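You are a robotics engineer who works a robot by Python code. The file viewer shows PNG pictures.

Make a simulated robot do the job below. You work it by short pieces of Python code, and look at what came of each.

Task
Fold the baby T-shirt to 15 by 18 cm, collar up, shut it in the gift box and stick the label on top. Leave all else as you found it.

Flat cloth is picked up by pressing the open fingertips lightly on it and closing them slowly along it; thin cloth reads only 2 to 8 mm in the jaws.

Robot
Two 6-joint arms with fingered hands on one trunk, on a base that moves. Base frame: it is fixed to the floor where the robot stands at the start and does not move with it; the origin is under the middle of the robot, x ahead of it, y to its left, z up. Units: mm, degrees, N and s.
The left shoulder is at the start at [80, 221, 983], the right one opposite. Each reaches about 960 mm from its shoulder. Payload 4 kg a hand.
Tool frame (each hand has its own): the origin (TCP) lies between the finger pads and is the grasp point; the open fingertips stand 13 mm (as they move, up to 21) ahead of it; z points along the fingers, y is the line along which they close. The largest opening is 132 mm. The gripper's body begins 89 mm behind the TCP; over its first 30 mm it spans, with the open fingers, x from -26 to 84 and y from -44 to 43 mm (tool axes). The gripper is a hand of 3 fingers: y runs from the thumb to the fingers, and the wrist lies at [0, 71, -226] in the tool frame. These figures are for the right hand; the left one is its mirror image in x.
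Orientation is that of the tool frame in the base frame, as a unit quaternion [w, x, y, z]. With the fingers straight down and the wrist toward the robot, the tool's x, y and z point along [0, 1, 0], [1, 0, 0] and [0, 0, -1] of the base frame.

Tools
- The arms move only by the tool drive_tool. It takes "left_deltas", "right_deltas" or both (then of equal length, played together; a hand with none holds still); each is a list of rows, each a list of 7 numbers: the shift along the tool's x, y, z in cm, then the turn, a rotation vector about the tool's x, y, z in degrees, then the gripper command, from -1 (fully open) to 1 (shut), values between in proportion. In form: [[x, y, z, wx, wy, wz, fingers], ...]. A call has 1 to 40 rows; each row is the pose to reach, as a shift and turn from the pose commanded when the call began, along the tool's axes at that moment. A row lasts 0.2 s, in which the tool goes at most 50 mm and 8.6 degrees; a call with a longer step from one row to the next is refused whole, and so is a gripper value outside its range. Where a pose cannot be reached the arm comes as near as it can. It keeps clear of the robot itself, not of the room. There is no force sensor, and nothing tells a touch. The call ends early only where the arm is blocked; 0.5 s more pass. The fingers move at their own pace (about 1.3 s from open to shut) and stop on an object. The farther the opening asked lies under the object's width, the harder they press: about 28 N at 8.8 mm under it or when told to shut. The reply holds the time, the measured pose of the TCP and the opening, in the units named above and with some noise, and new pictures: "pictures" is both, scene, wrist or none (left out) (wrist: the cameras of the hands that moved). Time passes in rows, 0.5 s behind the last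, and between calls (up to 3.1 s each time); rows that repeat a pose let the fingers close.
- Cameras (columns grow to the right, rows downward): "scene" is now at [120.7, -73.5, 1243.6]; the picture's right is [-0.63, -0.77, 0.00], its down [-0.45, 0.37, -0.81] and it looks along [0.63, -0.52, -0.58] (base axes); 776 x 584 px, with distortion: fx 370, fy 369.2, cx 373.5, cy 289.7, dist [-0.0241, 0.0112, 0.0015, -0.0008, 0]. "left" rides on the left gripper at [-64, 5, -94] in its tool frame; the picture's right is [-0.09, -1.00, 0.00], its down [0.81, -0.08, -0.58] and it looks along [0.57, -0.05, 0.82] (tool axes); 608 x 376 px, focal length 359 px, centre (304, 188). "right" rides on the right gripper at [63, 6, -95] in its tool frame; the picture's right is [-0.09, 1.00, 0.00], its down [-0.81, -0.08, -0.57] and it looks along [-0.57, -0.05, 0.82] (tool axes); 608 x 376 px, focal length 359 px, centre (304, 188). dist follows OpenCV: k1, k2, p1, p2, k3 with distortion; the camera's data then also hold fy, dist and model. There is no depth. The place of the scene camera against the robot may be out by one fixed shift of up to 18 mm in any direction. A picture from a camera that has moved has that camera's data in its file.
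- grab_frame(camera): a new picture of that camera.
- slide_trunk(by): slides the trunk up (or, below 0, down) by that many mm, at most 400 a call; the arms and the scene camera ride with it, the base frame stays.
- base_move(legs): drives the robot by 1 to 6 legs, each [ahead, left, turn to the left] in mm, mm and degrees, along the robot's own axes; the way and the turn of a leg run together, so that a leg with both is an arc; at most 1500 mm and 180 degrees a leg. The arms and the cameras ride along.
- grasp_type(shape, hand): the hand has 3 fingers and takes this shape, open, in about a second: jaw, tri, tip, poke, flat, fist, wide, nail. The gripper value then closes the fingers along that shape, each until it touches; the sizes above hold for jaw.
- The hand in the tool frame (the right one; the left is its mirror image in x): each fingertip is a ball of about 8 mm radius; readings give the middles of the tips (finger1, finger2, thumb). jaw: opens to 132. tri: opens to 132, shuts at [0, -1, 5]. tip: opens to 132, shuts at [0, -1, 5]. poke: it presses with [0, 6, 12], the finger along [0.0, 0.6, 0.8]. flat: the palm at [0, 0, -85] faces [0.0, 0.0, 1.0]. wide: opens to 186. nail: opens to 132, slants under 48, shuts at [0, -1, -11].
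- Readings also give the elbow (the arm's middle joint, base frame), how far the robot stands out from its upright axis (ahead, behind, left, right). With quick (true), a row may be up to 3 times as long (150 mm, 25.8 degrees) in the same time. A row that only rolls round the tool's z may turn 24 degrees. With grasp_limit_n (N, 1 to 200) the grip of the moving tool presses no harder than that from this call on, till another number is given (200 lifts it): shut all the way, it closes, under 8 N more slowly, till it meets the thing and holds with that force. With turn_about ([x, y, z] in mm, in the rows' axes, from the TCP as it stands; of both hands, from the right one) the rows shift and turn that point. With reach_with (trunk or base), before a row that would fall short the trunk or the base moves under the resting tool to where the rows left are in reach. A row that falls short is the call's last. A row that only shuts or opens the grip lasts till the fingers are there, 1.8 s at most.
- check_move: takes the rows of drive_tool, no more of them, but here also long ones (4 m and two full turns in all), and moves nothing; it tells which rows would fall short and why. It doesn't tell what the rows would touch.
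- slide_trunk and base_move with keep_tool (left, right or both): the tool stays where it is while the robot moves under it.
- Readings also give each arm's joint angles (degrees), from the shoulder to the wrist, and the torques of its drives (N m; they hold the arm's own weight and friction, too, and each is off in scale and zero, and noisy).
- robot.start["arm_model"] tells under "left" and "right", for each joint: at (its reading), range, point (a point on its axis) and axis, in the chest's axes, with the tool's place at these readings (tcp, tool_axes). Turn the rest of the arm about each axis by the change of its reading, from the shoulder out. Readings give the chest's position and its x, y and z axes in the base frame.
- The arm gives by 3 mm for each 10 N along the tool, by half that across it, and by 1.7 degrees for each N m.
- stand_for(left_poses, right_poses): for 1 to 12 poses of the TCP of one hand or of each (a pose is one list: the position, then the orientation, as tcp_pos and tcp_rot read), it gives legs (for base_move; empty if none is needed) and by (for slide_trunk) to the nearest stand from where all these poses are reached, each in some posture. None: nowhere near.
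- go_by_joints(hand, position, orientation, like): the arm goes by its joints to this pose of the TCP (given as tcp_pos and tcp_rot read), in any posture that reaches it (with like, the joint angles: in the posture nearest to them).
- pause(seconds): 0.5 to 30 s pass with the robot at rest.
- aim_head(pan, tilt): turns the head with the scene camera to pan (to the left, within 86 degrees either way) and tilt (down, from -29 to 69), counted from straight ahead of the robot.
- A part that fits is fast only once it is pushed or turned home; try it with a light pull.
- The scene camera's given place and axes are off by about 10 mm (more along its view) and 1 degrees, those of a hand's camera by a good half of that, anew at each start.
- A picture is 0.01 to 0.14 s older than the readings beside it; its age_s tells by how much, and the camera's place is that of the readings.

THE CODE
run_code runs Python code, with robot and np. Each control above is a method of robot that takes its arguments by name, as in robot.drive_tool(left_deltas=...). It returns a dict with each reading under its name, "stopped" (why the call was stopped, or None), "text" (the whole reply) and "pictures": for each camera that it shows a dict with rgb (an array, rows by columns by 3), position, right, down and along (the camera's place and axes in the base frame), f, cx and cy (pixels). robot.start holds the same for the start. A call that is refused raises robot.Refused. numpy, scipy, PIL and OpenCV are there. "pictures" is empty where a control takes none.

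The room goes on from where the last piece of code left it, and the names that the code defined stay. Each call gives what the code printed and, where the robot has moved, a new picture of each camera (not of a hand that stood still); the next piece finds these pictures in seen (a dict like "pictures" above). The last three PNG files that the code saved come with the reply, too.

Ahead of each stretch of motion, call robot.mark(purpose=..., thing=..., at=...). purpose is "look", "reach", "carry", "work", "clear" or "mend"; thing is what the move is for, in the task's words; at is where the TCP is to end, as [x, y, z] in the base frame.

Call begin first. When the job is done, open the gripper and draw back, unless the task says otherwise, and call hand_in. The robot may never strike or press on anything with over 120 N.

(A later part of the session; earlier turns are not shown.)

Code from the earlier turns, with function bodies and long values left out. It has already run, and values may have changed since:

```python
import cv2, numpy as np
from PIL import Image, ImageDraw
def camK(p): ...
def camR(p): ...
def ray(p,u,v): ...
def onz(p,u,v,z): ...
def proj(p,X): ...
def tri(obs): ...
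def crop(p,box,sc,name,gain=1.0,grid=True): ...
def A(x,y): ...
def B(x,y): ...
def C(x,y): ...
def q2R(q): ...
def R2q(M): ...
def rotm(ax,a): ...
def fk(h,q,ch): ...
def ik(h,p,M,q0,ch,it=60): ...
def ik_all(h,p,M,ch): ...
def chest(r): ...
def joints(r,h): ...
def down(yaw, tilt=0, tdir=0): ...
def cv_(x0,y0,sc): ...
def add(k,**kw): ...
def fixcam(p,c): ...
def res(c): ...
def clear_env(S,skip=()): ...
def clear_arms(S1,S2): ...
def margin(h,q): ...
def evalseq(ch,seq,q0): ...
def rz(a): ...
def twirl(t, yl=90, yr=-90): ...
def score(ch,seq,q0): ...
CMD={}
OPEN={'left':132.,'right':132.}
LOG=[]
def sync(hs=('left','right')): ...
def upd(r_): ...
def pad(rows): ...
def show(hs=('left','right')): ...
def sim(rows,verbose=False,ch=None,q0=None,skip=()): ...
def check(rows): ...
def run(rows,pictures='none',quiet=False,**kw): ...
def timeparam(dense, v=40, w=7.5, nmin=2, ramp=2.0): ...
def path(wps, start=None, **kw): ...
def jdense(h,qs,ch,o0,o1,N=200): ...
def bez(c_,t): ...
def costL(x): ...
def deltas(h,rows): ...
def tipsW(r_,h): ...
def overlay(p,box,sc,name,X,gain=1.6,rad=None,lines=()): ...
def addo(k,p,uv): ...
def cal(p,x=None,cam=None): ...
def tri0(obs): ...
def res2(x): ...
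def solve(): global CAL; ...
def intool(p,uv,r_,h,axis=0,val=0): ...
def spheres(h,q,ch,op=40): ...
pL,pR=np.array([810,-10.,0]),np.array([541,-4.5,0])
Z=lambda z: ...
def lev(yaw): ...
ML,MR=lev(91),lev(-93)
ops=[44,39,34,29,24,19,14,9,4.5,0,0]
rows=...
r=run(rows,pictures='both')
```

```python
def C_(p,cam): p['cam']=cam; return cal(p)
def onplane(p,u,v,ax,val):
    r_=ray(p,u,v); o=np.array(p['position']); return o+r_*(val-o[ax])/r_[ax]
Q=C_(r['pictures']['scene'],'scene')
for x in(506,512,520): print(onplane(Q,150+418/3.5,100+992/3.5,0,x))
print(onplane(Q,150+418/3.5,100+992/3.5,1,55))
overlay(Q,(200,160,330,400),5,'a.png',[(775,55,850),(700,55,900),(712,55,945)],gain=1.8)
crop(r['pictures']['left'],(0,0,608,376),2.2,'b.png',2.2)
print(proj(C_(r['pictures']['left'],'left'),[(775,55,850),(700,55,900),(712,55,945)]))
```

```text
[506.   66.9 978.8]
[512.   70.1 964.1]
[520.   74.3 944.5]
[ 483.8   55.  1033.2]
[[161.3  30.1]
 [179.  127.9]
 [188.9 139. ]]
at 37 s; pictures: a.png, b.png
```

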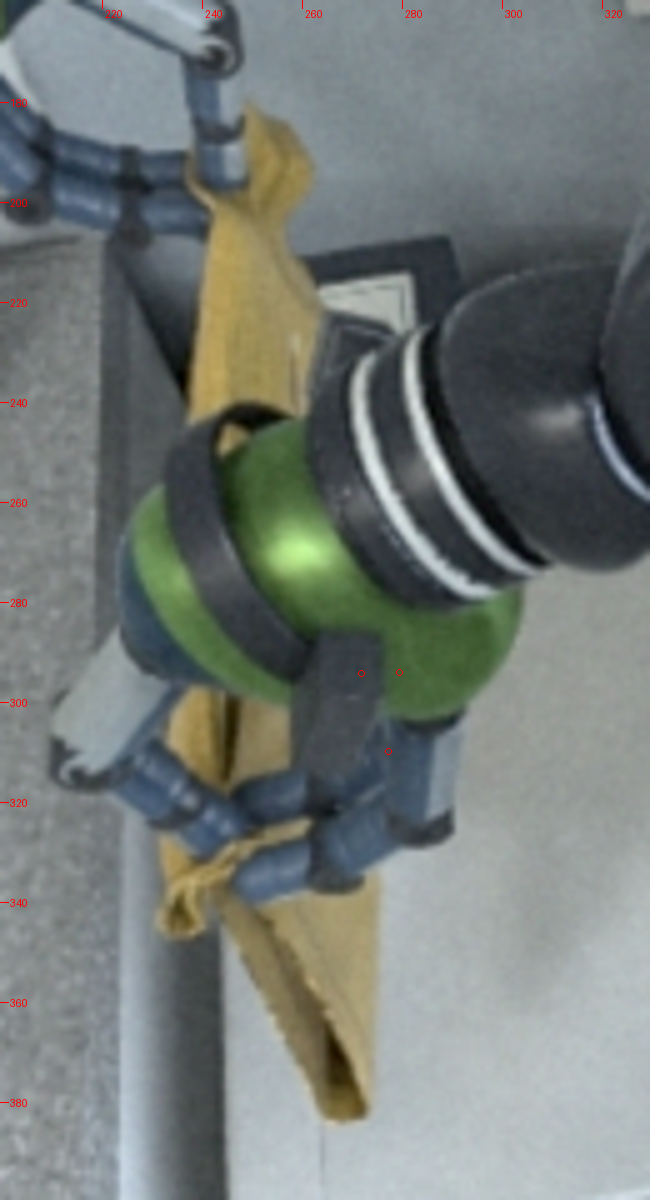

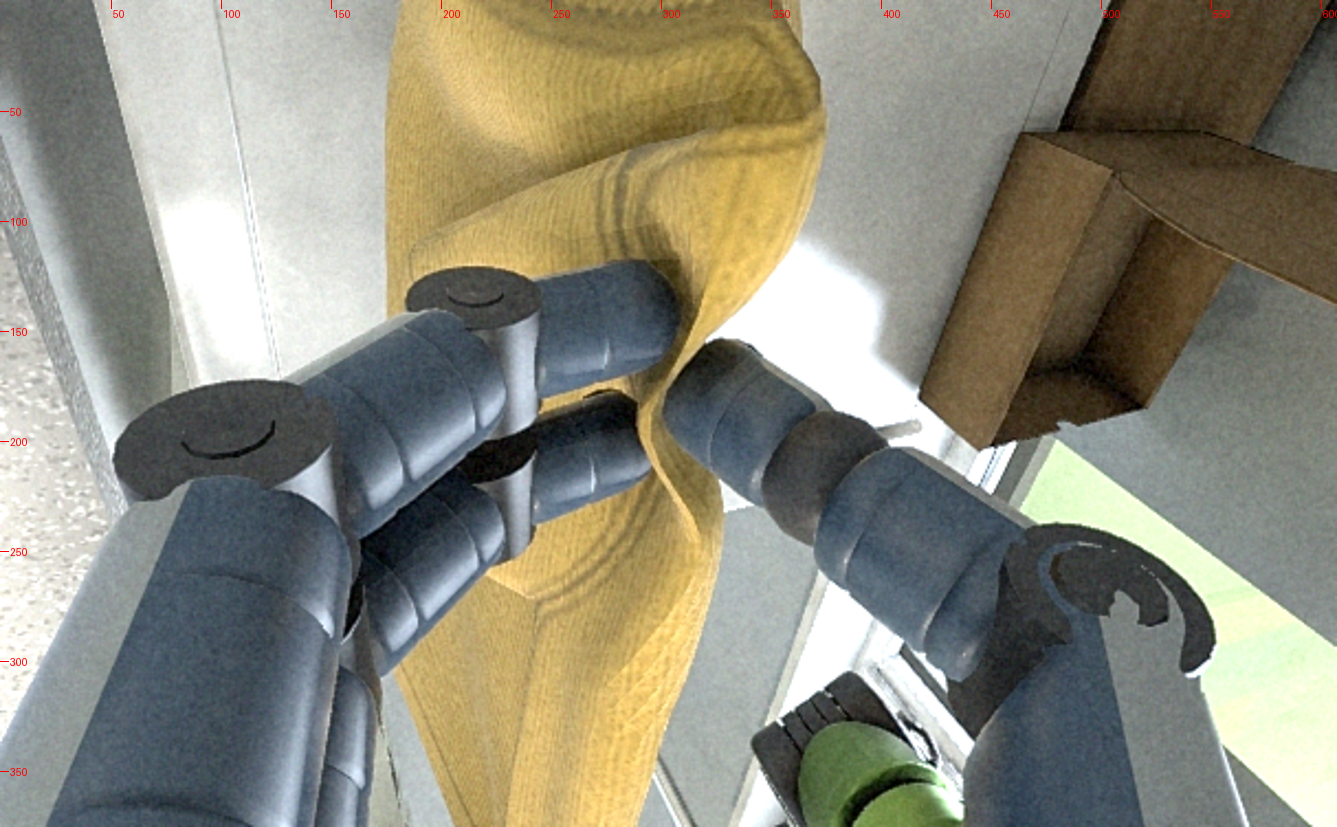

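```python
rows=path({'left':[((802,25,1113),down(91,20,-90),0),((802,-45,1055),down(91,8,-90),0),((803,-140,968),down(91,0,-90),0),((804,-212,902),down(91,4,90),0),((805,-248,878),down(91,4,90),0)],
 'right':[((533,25,1113),down(-93,27,90),0),((533,-45,1055),down(-94,27,90),0),((534,-140,968),down(-97,25,90),0),((535,-212,902),down(-101,22,90),0),((536,-248,878),down(-104,20,90),0)]},v=22,ramp=3)
sim(rows); check(rows)
robot.mark(purpose='work',thing='baby T-shirt',at=[805,-248,878])
r=run(rows,pictures='both')
crop(r['pictures']['scene'],(220,180,520,430),4,'a.png',1.6)
```

```text
n 22 {'err': (np.float64(23.5), 21, 'left'), 'arms': ((57, 'upper-finger'), 0), 'left': ((40, 'hand-wings'), 21), 'left_m': (8.1, 1), 'right': ((43, 'finger-boxL'), 21), 'right_m': (7.4, 21)} {'left': [-31.0, 61.0, 17.0, 33.0, -61.0, 111.0], 'right': [20.0, -7.0, 115.0, 63.0, -108.0, 107.0]}
left hand would fall short: row 20, 21, 22 (row 20: the arm is stretched; short by 18.0 mm and 0.0 degrees; the last pose is in reach with the trunk moved by -450.0 mm; with reach_with the robot looks for a place from which the rows are in reach)
left fingertips at the last pose, as now bent (base frame): [[816.0, -240.0, 877.0], [792.0, -240.0, 877.0], [804.0, -255.0, 878.0]]
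right fingertips at the last pose, as now bent (base frame): [[545.0, -255.0, 874.0], [522.0, -250.0, 874.0], [536.0, -243.0, 880.0]]
left [ 803.7 -222.7  896. ] off [-1.3 25.3 18. ] ang 0.6 w 9.9 q [-29.2  60.6  20.3  34.  -64.4 109.7] tq [0.52, 24.82, 7.46, 0.3, 0.36, -0.07]
right [ 534.6 -235.6  885.4] off [-1.4 12.4  7.4] ang 1.5 w 8.8 q [  18.2   -7.1  116.8   63.9 -107.1  108.1] tq [-0.9, 7.09, 7.68, 0.45, 0.16, 0.11]
t 42.2 chest [130.7, -55.5, 1370.6] stopped None
at 42 s; pictures: scene, right, left, a.png
```

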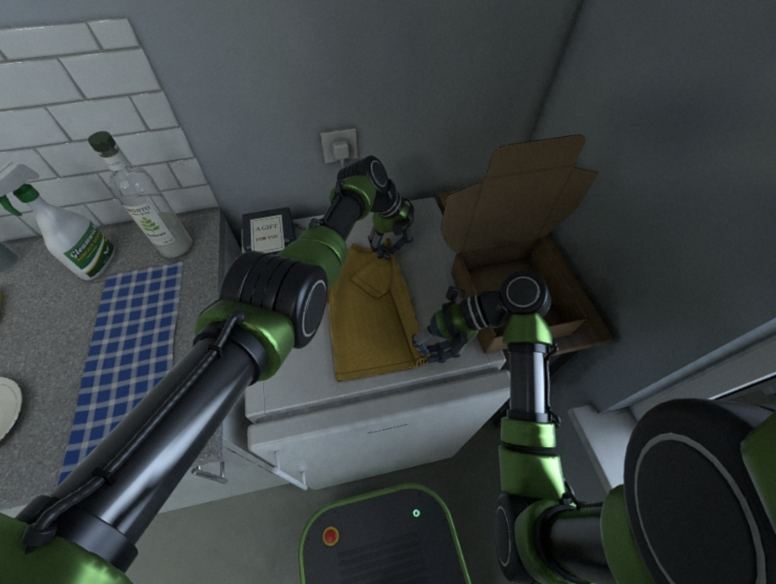

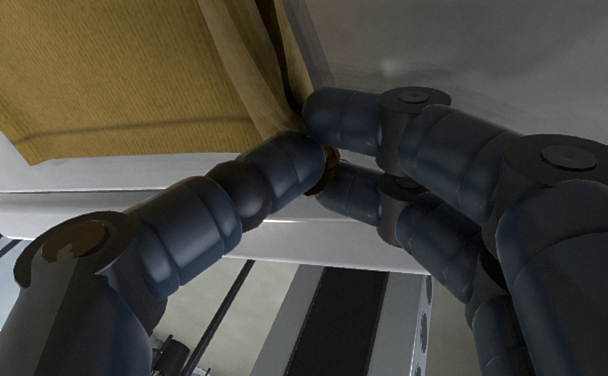

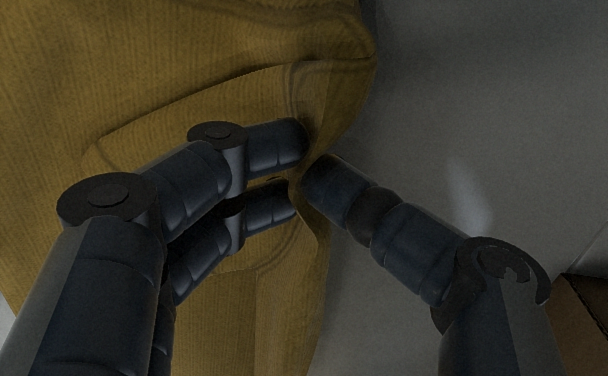

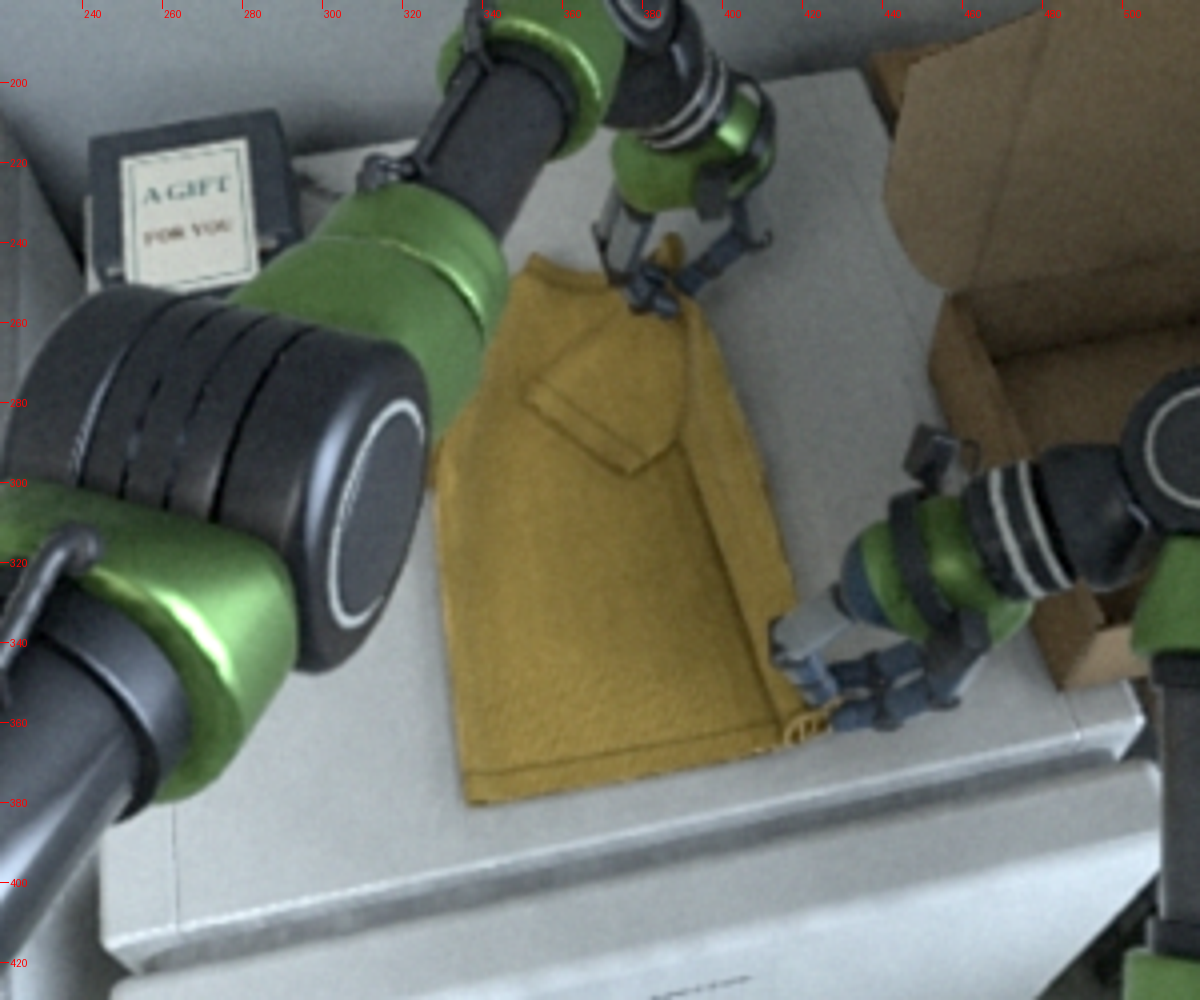

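```python
print(r['text'][:400]); print([ (k,v) for k,v in r.items() if k not in LOG[2] and k not in('pictures','text')]); print(r['text'][-500:])
for i in(18,19,20,21): print(i+1,rows['left'][i][0],rows['right'][i][0])
Q=C_(r['pictures']['scene'],'scene'); T=cv_(220,180,4)
for n,uv in dict(hem=(468,806),pit=(436,495),col=(532,254),sl1=(523,398),sl2=(632,474)).items(): print(n,onz(Q,*T(*uv),854))
```

```text
time_s: 42.2
left_tcp_pos: [803.7, -222.7, 896.0]
left_tcp_rot: [0.005, -0.009, 0.999, 0.033]
left_grip_width: 9.9
left_shape: jaw
left_fingertips: [[-12.4, 8.0, 2.8], [12.1, 7.9, 3.3], [-0.3, -6.8, 0.5]]
left_joint angles: [-29.2, 60.6, 0.0, 20.3, 34.0, -64.4, 109.7]
left_joint torques: [0.52, 24.82, 0.3, 7.46, 0.3, 0.36, -0.07]
left_elbow: [509.0, -3.0, 1220.0]
left hand out of reach, approached
[('left hand out of reach, approached as far as the arm can', 'row 20 (row 20: the arm is stretched; short by 18.0 mm and 0.0 degrees)'), ("left joints allow a turn about the tool's z of", [0.0, -50.0]), ("right joints allow a turn about the tool's z of", [70.0, -10.0])]
joint torques: [-0.9, 7.09, 0.23, 7.68, 0.45, 0.16, 0.11]
right_elbow: [198.0, -273.0, 994.0]
left joints allow a turn about the tool's z of: [0.0, -50.0]
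right joints allow a turn about the tool's z of: [70.0, -10.0]
trunk travel left (down, up): [-623.0, 217.0]
robot x, y, heading: [129.1, -56.8, -0.2]
stands out: [760.0, 290.0, 320.0, 380.0]
chest position: [130.7, -55.5, 1370.6]
chest axes: [[1.0, -0.0041, -0.0026], [0.0041, 1.0, 0.0011], [0.0026, -0.0011, 1.0]]
head pan, tilt: [-12.1, 56.1]
19 [ 804.2 -221.5  895. ] [ 535.2 -221.5  895. ]
20 [ 804.6 -235.9  885.1] [ 535.6 -235.9  885.1]
21 [ 804.9 -244.9  879.7] [ 535.9 -244.9  879.7]
22 [ 805. -248.  878.] [ 536. -248.  878.]
hem [529.9 -42.7 854. ]
pit [719.  -56.9 854. ]
col [ 886.4 -147.4  854. ]
sl1 [ 775.  -119.6  854. ]
sl2 [ 706.2 -171.4  854. ]
at 42 s; pictures: none, as the robot has not moved
```

```python
def check(rows,pr=True):
    rows,n=pad(rows); c=robot.check_move(**{h+'_deltas':deltas(h,v[:40]) for h,v in rows.items()}); ok='every row is in reach' in c['text']
    if not ok: print(c['text'][:900])
    return ok
def run(rows,pictures='none',quiet=False,force=False,**kw):
    rows,n=pad(rows)
    for i in range(0,n,40):
        part={h:v[i:i+40] for h,v in rows.items()}
        if not force and not check(part): raise RuntimeError('out of reach')
        r_=upd(robot.drive_tool(**{h+'_deltas':deltas(h,v) for h,v in part.items()},pictures=pictures if i+40>=n else 'none',**kw))
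        for h,v in part.items(): p,M,o=v[-1]; CMD[h]=(np.array(p,float),M); OPEN[h]=o
        odd=[(k,v) for k,v in r_.items() if 'reach' in k or 'short' in k or 'block' in k]
        if r_['stopped'] or odd:
            print('STOPPED',r_['stopped'],odd); show(); sync(rows.keys()); raise RuntimeError('stopped')
    for c,p in r_['pictures'].items(): p['cam']=c
    if not quiet: show(rows.keys())
    return r_
c=robot.check_move(left_deltas=[[0,0,0,0,0,0,1]],right_deltas=[[0,0,0,0,0,0,1]]); print(c['text'])
print(tipsW(r,'left'),tipsW(r,'right'))
```

```text
every row is in reach
left fingertips at the last pose, as now bent (base frame): [[814.0, -212.0, 894.0], [790.0, -212.0, 894.0], [803.0, -227.0, 896.0]]
right fingertips at the last pose, as now bent (base frame): [[545.0, -243.0, 881.0], [521.0, -238.0, 881.0], [536.0, -231.0, 887.0]]
[[ 816.  -214.3  893.9]
 [ 791.5 -214.8  893.1]
 [ 804.1 -229.4  895.1]] [[ 544.8 -242.6  880.3]
 [ 521.4 -238.5  881.3]
 [ 536.  -230.9  887. ]]
at 42 s; pictures: scene
```

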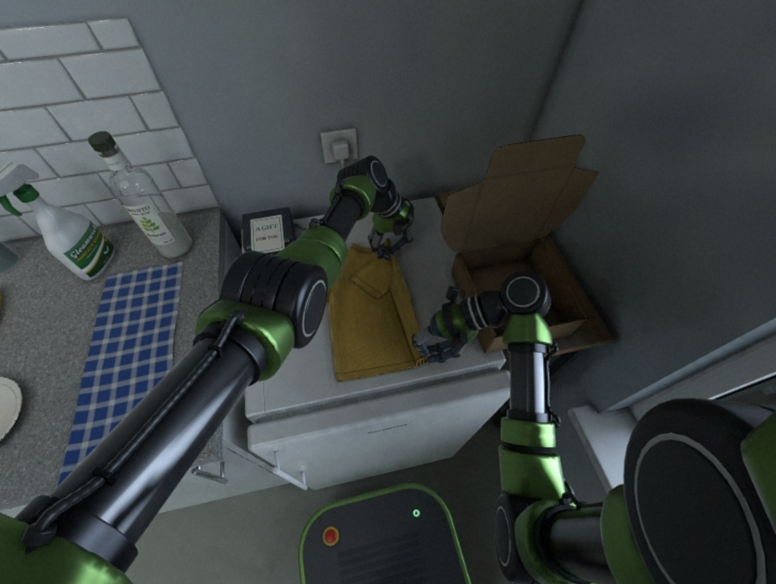

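```python
sync()
ML=down(96,7,0); MR=down(-104,20,90)
rows=path({'left':[((804,-247,875),ML,0)],'right':[((535,-248,875),MR,0)]},v=12,w=4,ramp=1)
for o,dz in((10,0),(22,1),(34,4),(40,12)):
    rows['left'].append((np.array([804,-247,875+dz]),ML,o)); rows['right'].append((np.array([535,-248,875+dz*1.3]),MR,o))
sim(rows)
robot.mark(purpose='work',thing='baby T-shirt',at=[804,-247,875])
r=run(rows)
rows=path({'left':[((795,-225,935),down(96,4,0),40),((770,-110,975),down(93),40),((750,15,985),down(92),40)],
 'right':[((537,-240,930),down(-102,16,90),40),((541,-190,960),down(-98,8,90),40),((545,-130,965),down(-96,3,90),40)]},v=45)
sim(rows)
robot.mark(purpose='reach',thing='baby T-shirt',at=[750,15,985])
r=run(rows,pictures='both'); PD=r['pictures']
crop(r['pictures']['scene'],(220,180,520,430),4,'a.png',1.6)
```

```text
n 8 {'err': (np.float64(0.0), 7, 'right'), 'arms': ((125, 'hand-cam'), 7), 'left': ((38, 'hand-wings'), 3), 'left_m': (20.1, 0), 'right': ((36, 'finger-boxL'), 7), 'right_m': (6.6, 7)} {'left': [-31.0, 51.0, 36.0, 32.0, -60.0, 115.0], 'right': [20.0, -6.0, 117.0, 64.0, -108.0, 109.0]}
left [ 802.6 -246.7  886.8] off [-1.4  0.3 -0.2] ang 0.5 w 38.9 q [-31.2  50.9  36.8  32.3 -60.3 115.6] tq [0.34, 22.71, 7.84, 0.24, 0.3, 0.03]
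right [ 535.  -247.4  890.3] off [ 0.   0.6 -0.3] ang 0.2 w 40.1 q [  19.8   -6.3  117.2   63.6 -108.4  109.3] tq [-0.84, 8.06, 7.52, 0.5, 0.22, 0.12]
t 44.4 chest [130.6, -55.6, 1370.6] stopped None
n 9 {'err': (np.float64(0.0), 8, 'right'), 'arms': ((122, 'hand-cam'), 2), 'left': ((39, 'hand-wings'), 0), 'left_m': (8.5, 8), 'right': ((36, 'finger-boxL'), 0), 'right_m': (3.0, 2)} {'left': [-8.0, 32.0, 89.0, 41.0, -107.0, 118.0], 'right': [-11.0, 2.0, 128.0, 44.0, -109.0, 129.0]}
left [749.   16.9 986.8] off [-1.   1.9  1.8] ang 0.5 w 38.9 q [  -8.1   31.7   89.1   41.4 -107.1  118.3] tq [0.69, 18.56, 6.86, 0.47, 0.19, -0.04]
right [ 545.2 -129.5  965. ] off [0.2 0.5 0. ] ang 0.4 w 40.1 q [ -11.2    1.6  128.4   43.4 -108.6  129.9] tq [-0.36, 9.39, 6.97, 0.18, 0.42, -0.1]
t 47.6 chest [130.6, -54.2, 1370.6] stopped None
at 48 s; pictures: scene, right, left, a.png
```

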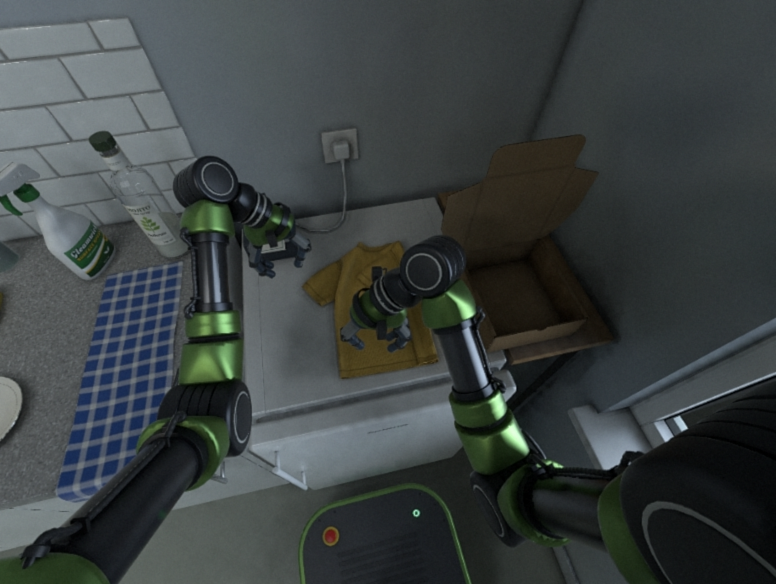

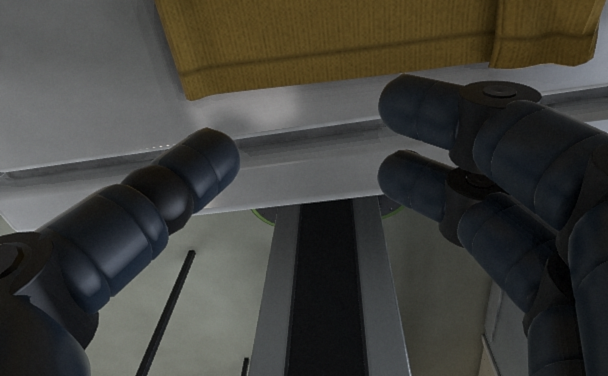

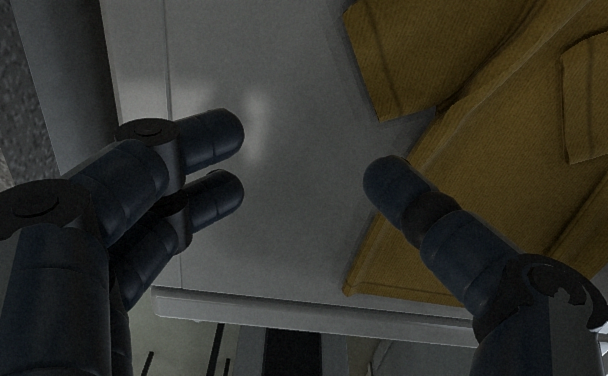

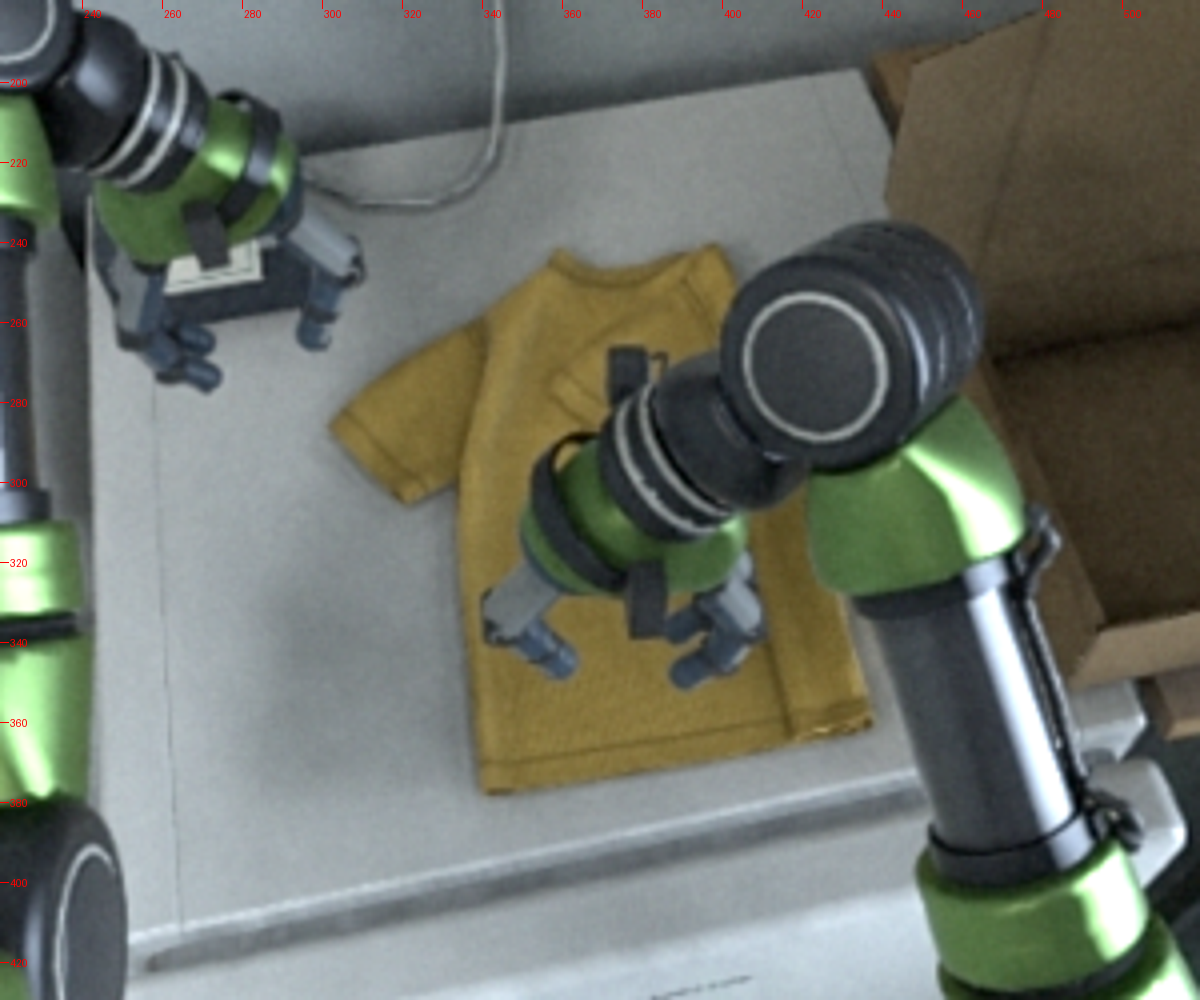

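```python
def ortho(p,name,xr=(480,920),yr=(-330,90),z=855,sc=2.5,gain=1.7,marks=()):
    q=cal(p); xs=np.arange(xr[1],xr[0],-1/sc); ys=np.arange(yr[1],yr[0],-1/sc)
    Y,X=np.meshgrid(ys,xs); Pw=np.c_[X.ravel(),Y.ravel(),np.full(X.size,z)]
    c=(Pw-q['position'])@camR(q); K,d=camK(q); zc=np.maximum(c[:,2],1e-3); x,y=c[:,0]/zc,c[:,1]/zc; r2=x*x+y*y
    k=1+d[0]*r2+d[1]*r2*r2; xd=x*k+2*d[2]*x*y+d[3]*(r2+2*x*x); yd=y*k+d[2]*(r2+2*y*y)+2*d[3]*x*y
    u=(K[0,0]*xd+K[0,2]).reshape(X.shape).astype(np.float32); v=(K[1,1]*yd+K[1,2]).reshape(X.shape).astype(np.float32)
    img=cv2.remap(p['rgb'],np.clip(u,-9,3000),np.clip(v,-9,3000),cv2.INTER_CUBIC)
    im=Image.fromarray(np.clip(255*(img/255.*gain)**.85,0,255).astype(np.uint8)); dr=ImageDraw.Draw(im)
    for x_ in range(int(np.ceil(xr[0]/20))*20,xr[1],20):
        dr.text((2,(xr[1]-x_)*sc-5),str(x_),fill='red')
        for y_ in range(int(np.ceil(yr[0]/20))*20,yr[1],20):
            a,b=(yr[1]-y_)*sc,(xr[1]-x_)*sc; rr=3 if x_%100==0 and y_%100==0 else 1; dr.ellipse([a-rr,b-rr,a+rr,b+rr],fill='blue')
    for y_ in range(int(np.ceil(yr[0]/20))*20,yr[1],20): dr.text(((yr[1]-y_)*sc-10,2),str(y_),fill='red')
    for m in marks: a,b=(yr[1]-m[1])*sc,(xr[1]-m[0])*sc; dr.ellipse([a-8*sc,b-8*sc,a+8*sc,b+8*sc],outline='red')
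    im.save(name)
ortho(PD['scene'],'a.png'); ortho(PD['left'],'b.png',gain=2.4); ortho(PD['right'],'c.png',xr=(480,640),gain=1.6)
```

```text
at 48 s; pictures: a.png, b.png, c.png
```

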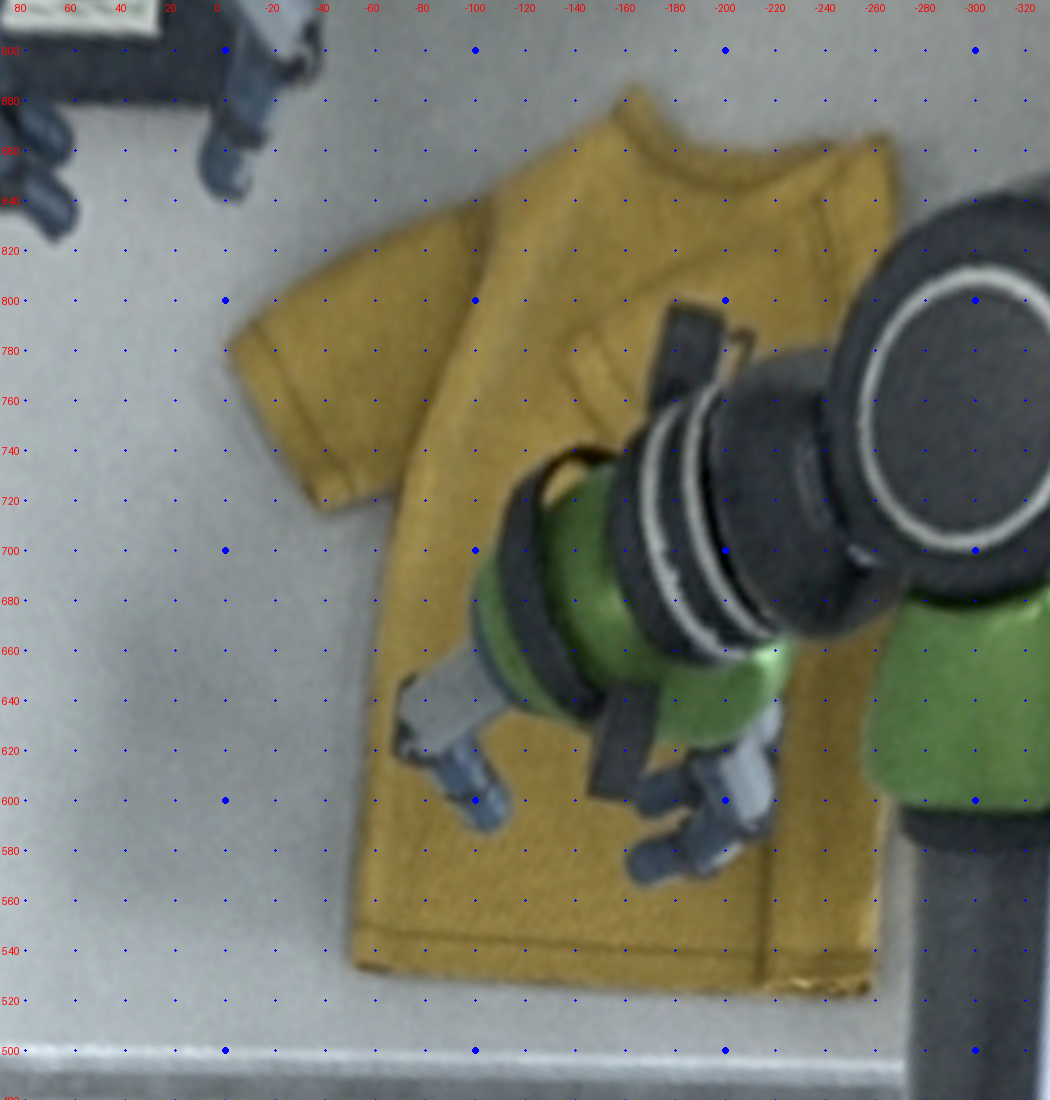

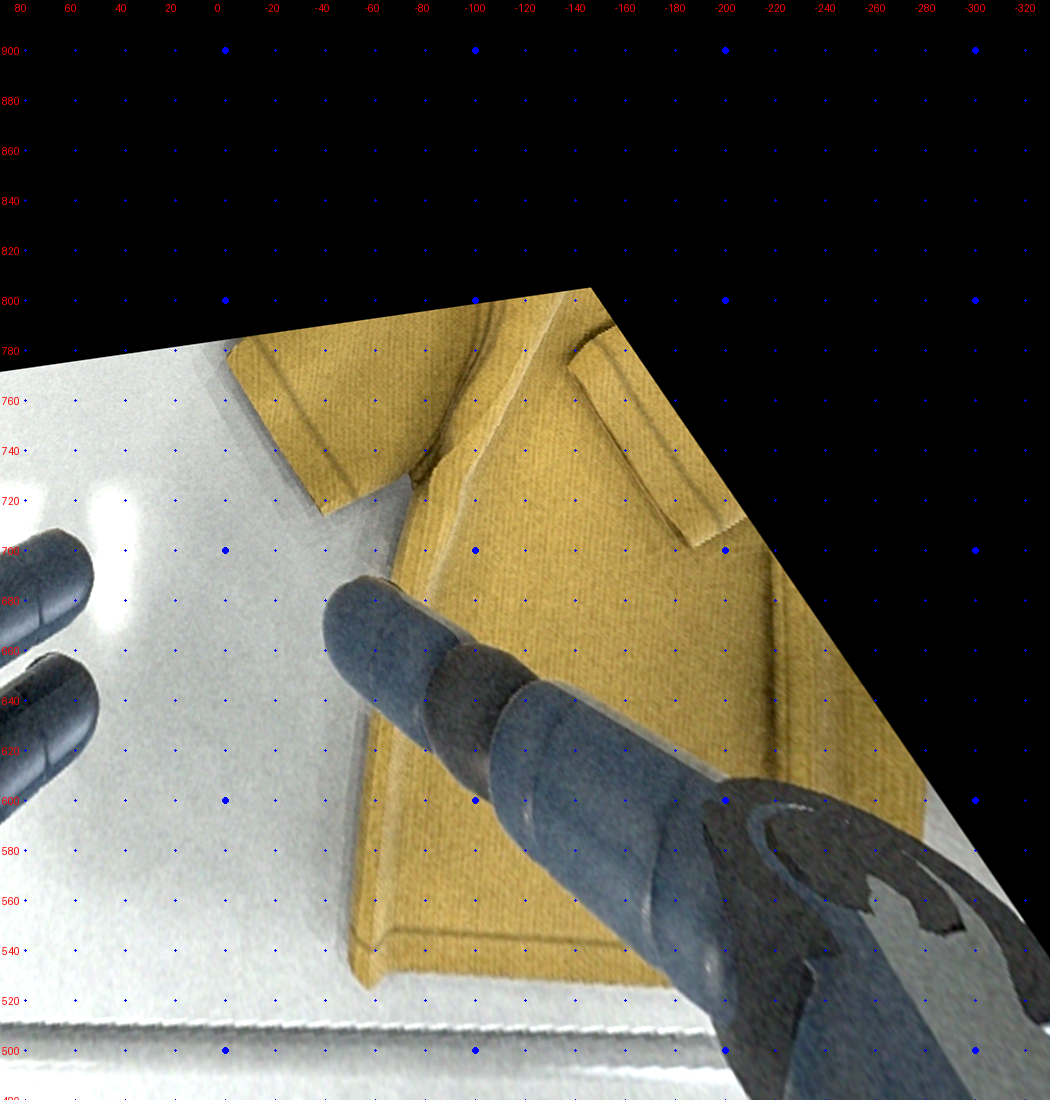

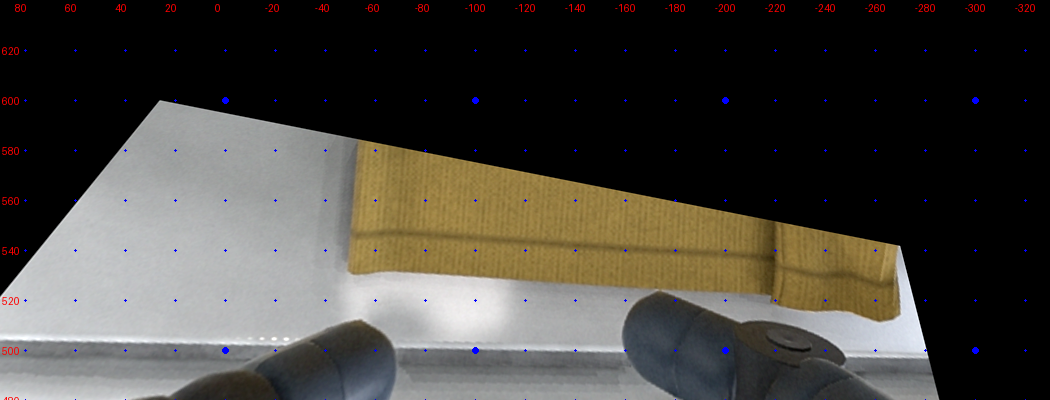

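```python
ML=down(90,1.8,90); MR=down(-94,2.2,-94)
pL=np.array([764,-40.,0]); pR=np.array([553,-72.,0])
rows=path({'left':[(pL+Z(905)+[0,3,0],ML,27),(pL+Z(869),ML,27)],'right':[(pR+Z(900)+[0,-4,0],MR,22),(pR+Z(869),MR,22)]},v=32)
for z in(865,863.2): rows['left'].append((pL+Z(z),ML,27)); rows['right'].append((pR+Z(z),MR,22))
sim(rows)
robot.mark(purpose='reach',thing='baby T-shirt',at=[764,-40,863])
r=run(rows,pictures='wrist')
for h in('left','right'): print(tipsW(r,h))
```

```text
n 9 {'err': (np.float64(0.0), 8, 'right'), 'arms': ((74, 'fore-hand'), 4), 'left': ((48, 'cam-label'), 8), 'left_m': (9.3, 0), 'right': ((97, 'hand-fridge'), 8), 'right_m': (7.1, 0)} {'left': [-14.0, 32.0, 68.0, 37.0, -89.0, 107.0], 'right': [-23.0, 0.0, 112.0, 33.0, -93.0, 124.0]}
left [762.4 -38.  866.5] off [-1.6  2.   3.3] ang 0.4 w 27.7 q [-14.   31.5  68.9  36.8 -89.6 107.9] tq [0.54, 16.75, 5.77, 0.21, 0.06, 0.01]
right [553.6 -71.4 866.2] off [0.6 0.6 3. ] ang 0.3 w 21.2 q [-22.8   0.2 112.9  33.3 -93.  124.3] tq [-0.48, 8.34, 5.79, -0.08, 0.24, -0.01]
t 49.7 chest [129.4, -54.2, 1370.8] stopped None
[[774.  -16.2 862.8]
 [750.8 -16.7 862.8]
 [762.8 -59.5 861.9]]
[[564.9 -91.2 861.7]
 [540.1 -88.8 861.8]
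 [554.9 -52.2 861.3]]
at 50 s; pictures: scene, right, left
```

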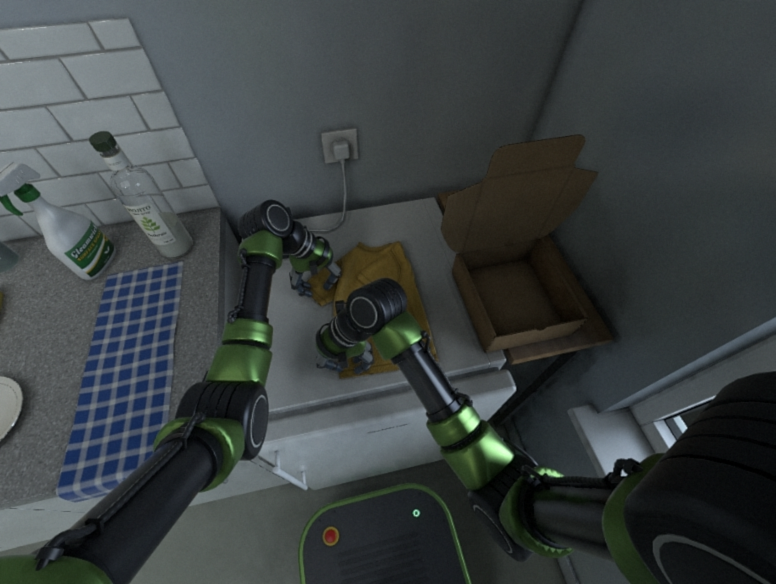

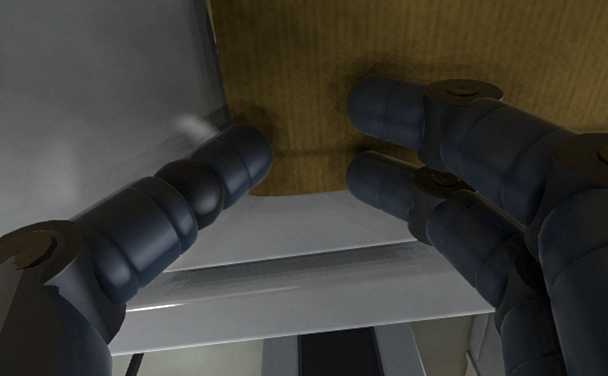

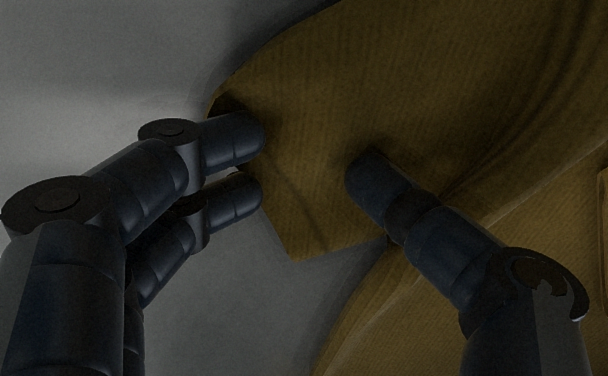

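```python
n=6
rows={'left':[(pL+Z(863.2-k/n*.7)+[0,-6*k/n,0],ML,27*(1-k/n)) for k in range(1,n+1)],'right':[(pR+Z(863.2-k/n*.7)+[0,-10*k/n,0],MR,22*(1-k/n)) for k in range(1,n+1)]}
for h in rows: rows[h].append(rows[h][-1])
robot.mark(purpose='work',thing='baby T-shirt',at=[764,-46,863])
r=run(rows,pictures='both')
for h in('left','right'): print(tipsW(r,h))
crop(r['pictures']['scene'],(270,220,460,400),6,'a.png',1.6)
```

```text
left [762.7 -43.9 864.2] off [-1.3  2.1  1.7] ang 0.5 w 8.3 q [-14.7  31.8  68.2  36.6 -89.  108.2] tq [0.17, 18.73, 7.14, 0.44, 0.18, 0.04]
right [553.1 -82.  863.6] off [0.1 0.  1.1] ang 0.0 w 8.8 q [-21.4  -0.5 113.3  33.7 -93.7 123.2] tq [-0.36, 8.49, 7.14, -0.1, 0.09, 0.04]
t 51.7 chest [130.3, -54.1, 1370.7] stopped None
[[774.6 -37.1 861.8]
 [750.3 -37.6 861.7]
 [762.5 -47.8 864.9]]
[[564.9 -88.2 861.7]
 [540.5 -89.  860.9]
 [554.2 -78.  863.8]]
at 52 s; pictures: scene, right, left, a.png
```

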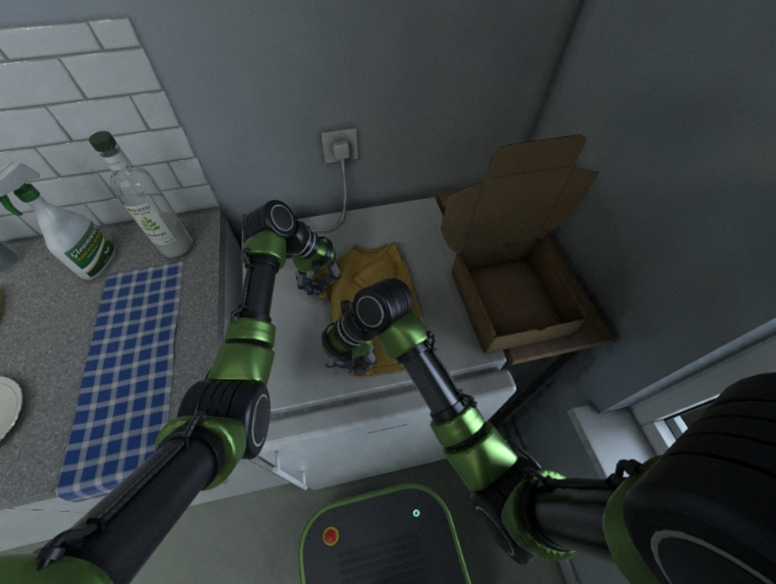

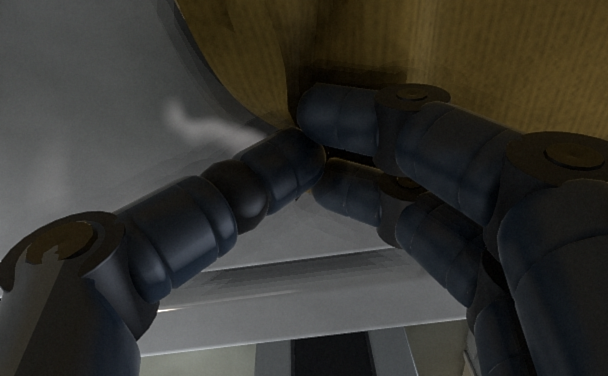

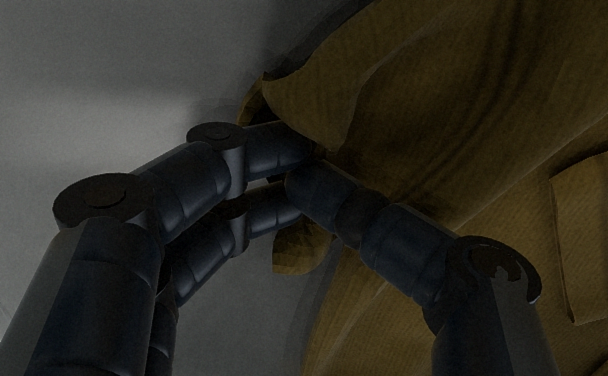

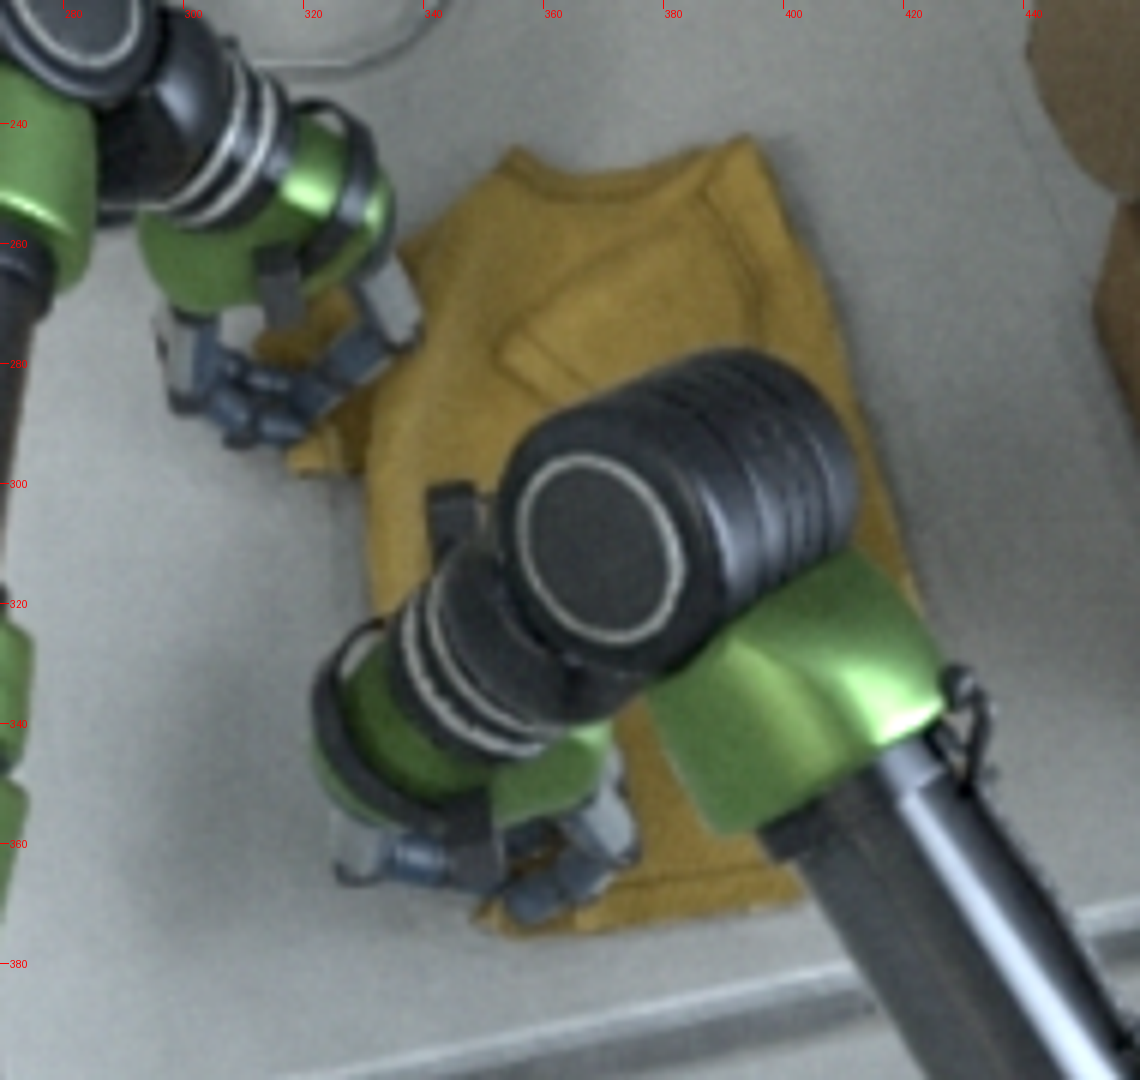

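```python
rows=path({'left':[((764,-52,890),down(90),0),((764,-78,918),down(90),0)],'right':[((553,-85,877),down(-94,5,90),0),((553,-97,890),down(-94,10,90),0)]},v=16,ramp=1.5)
sim(rows)
robot.mark(purpose='work',thing='baby T-shirt',at=[764,-78,918])
r=run(rows,pictures='both')
crop(r['pictures']['scene'],(270,220,460,400),6,'a.png',1.6)
crop(r['pictures']['left'],(0,0,608,376),2,'b.png',2.6);crop(r['pictures']['right'],(0,0,608,376),2,'c.png',2)
```

```text
n 6 {'err': (np.float64(0.0), 5, 'right'), 'arms': ((77, 'hand-cam'), 0), 'left': ((55, 'cam-label'), 0), 'left_m': (23.0, 4), 'right': ((99, 'hand-fridge'), 0), 'right_m': (20.2, 5)} {'left': [-17.0, 34.0, 72.0, 38.0, -92.0, 114.0], 'right': [-12.0, -3.0, 117.0, 48.0, -95.0, 119.0]}
left [763.3 -76.2 919.3] off [-0.7  1.8  1.3] ang 0.7 w 8.0 q [-17.1  34.3  72.8  37.5 -92.8 114.5] tq [-0.05, 19.71, 7.63, 0.4, 0.31, 0.03]
right [553.2 -97.4 890.4] off [ 0.2 -0.4  0.4] ang 0.1 w 7.8 q [-11.8  -2.8 117.3  48.  -94.9 118.9] tq [-0.28, 8.03, 8.12, 0.37, 0.18, -0.03]
t 53.5 chest [130.6, -54.5, 1370.6] stopped None
at 53 s; pictures: scene, right, left, a.png, b.png, c.png
```

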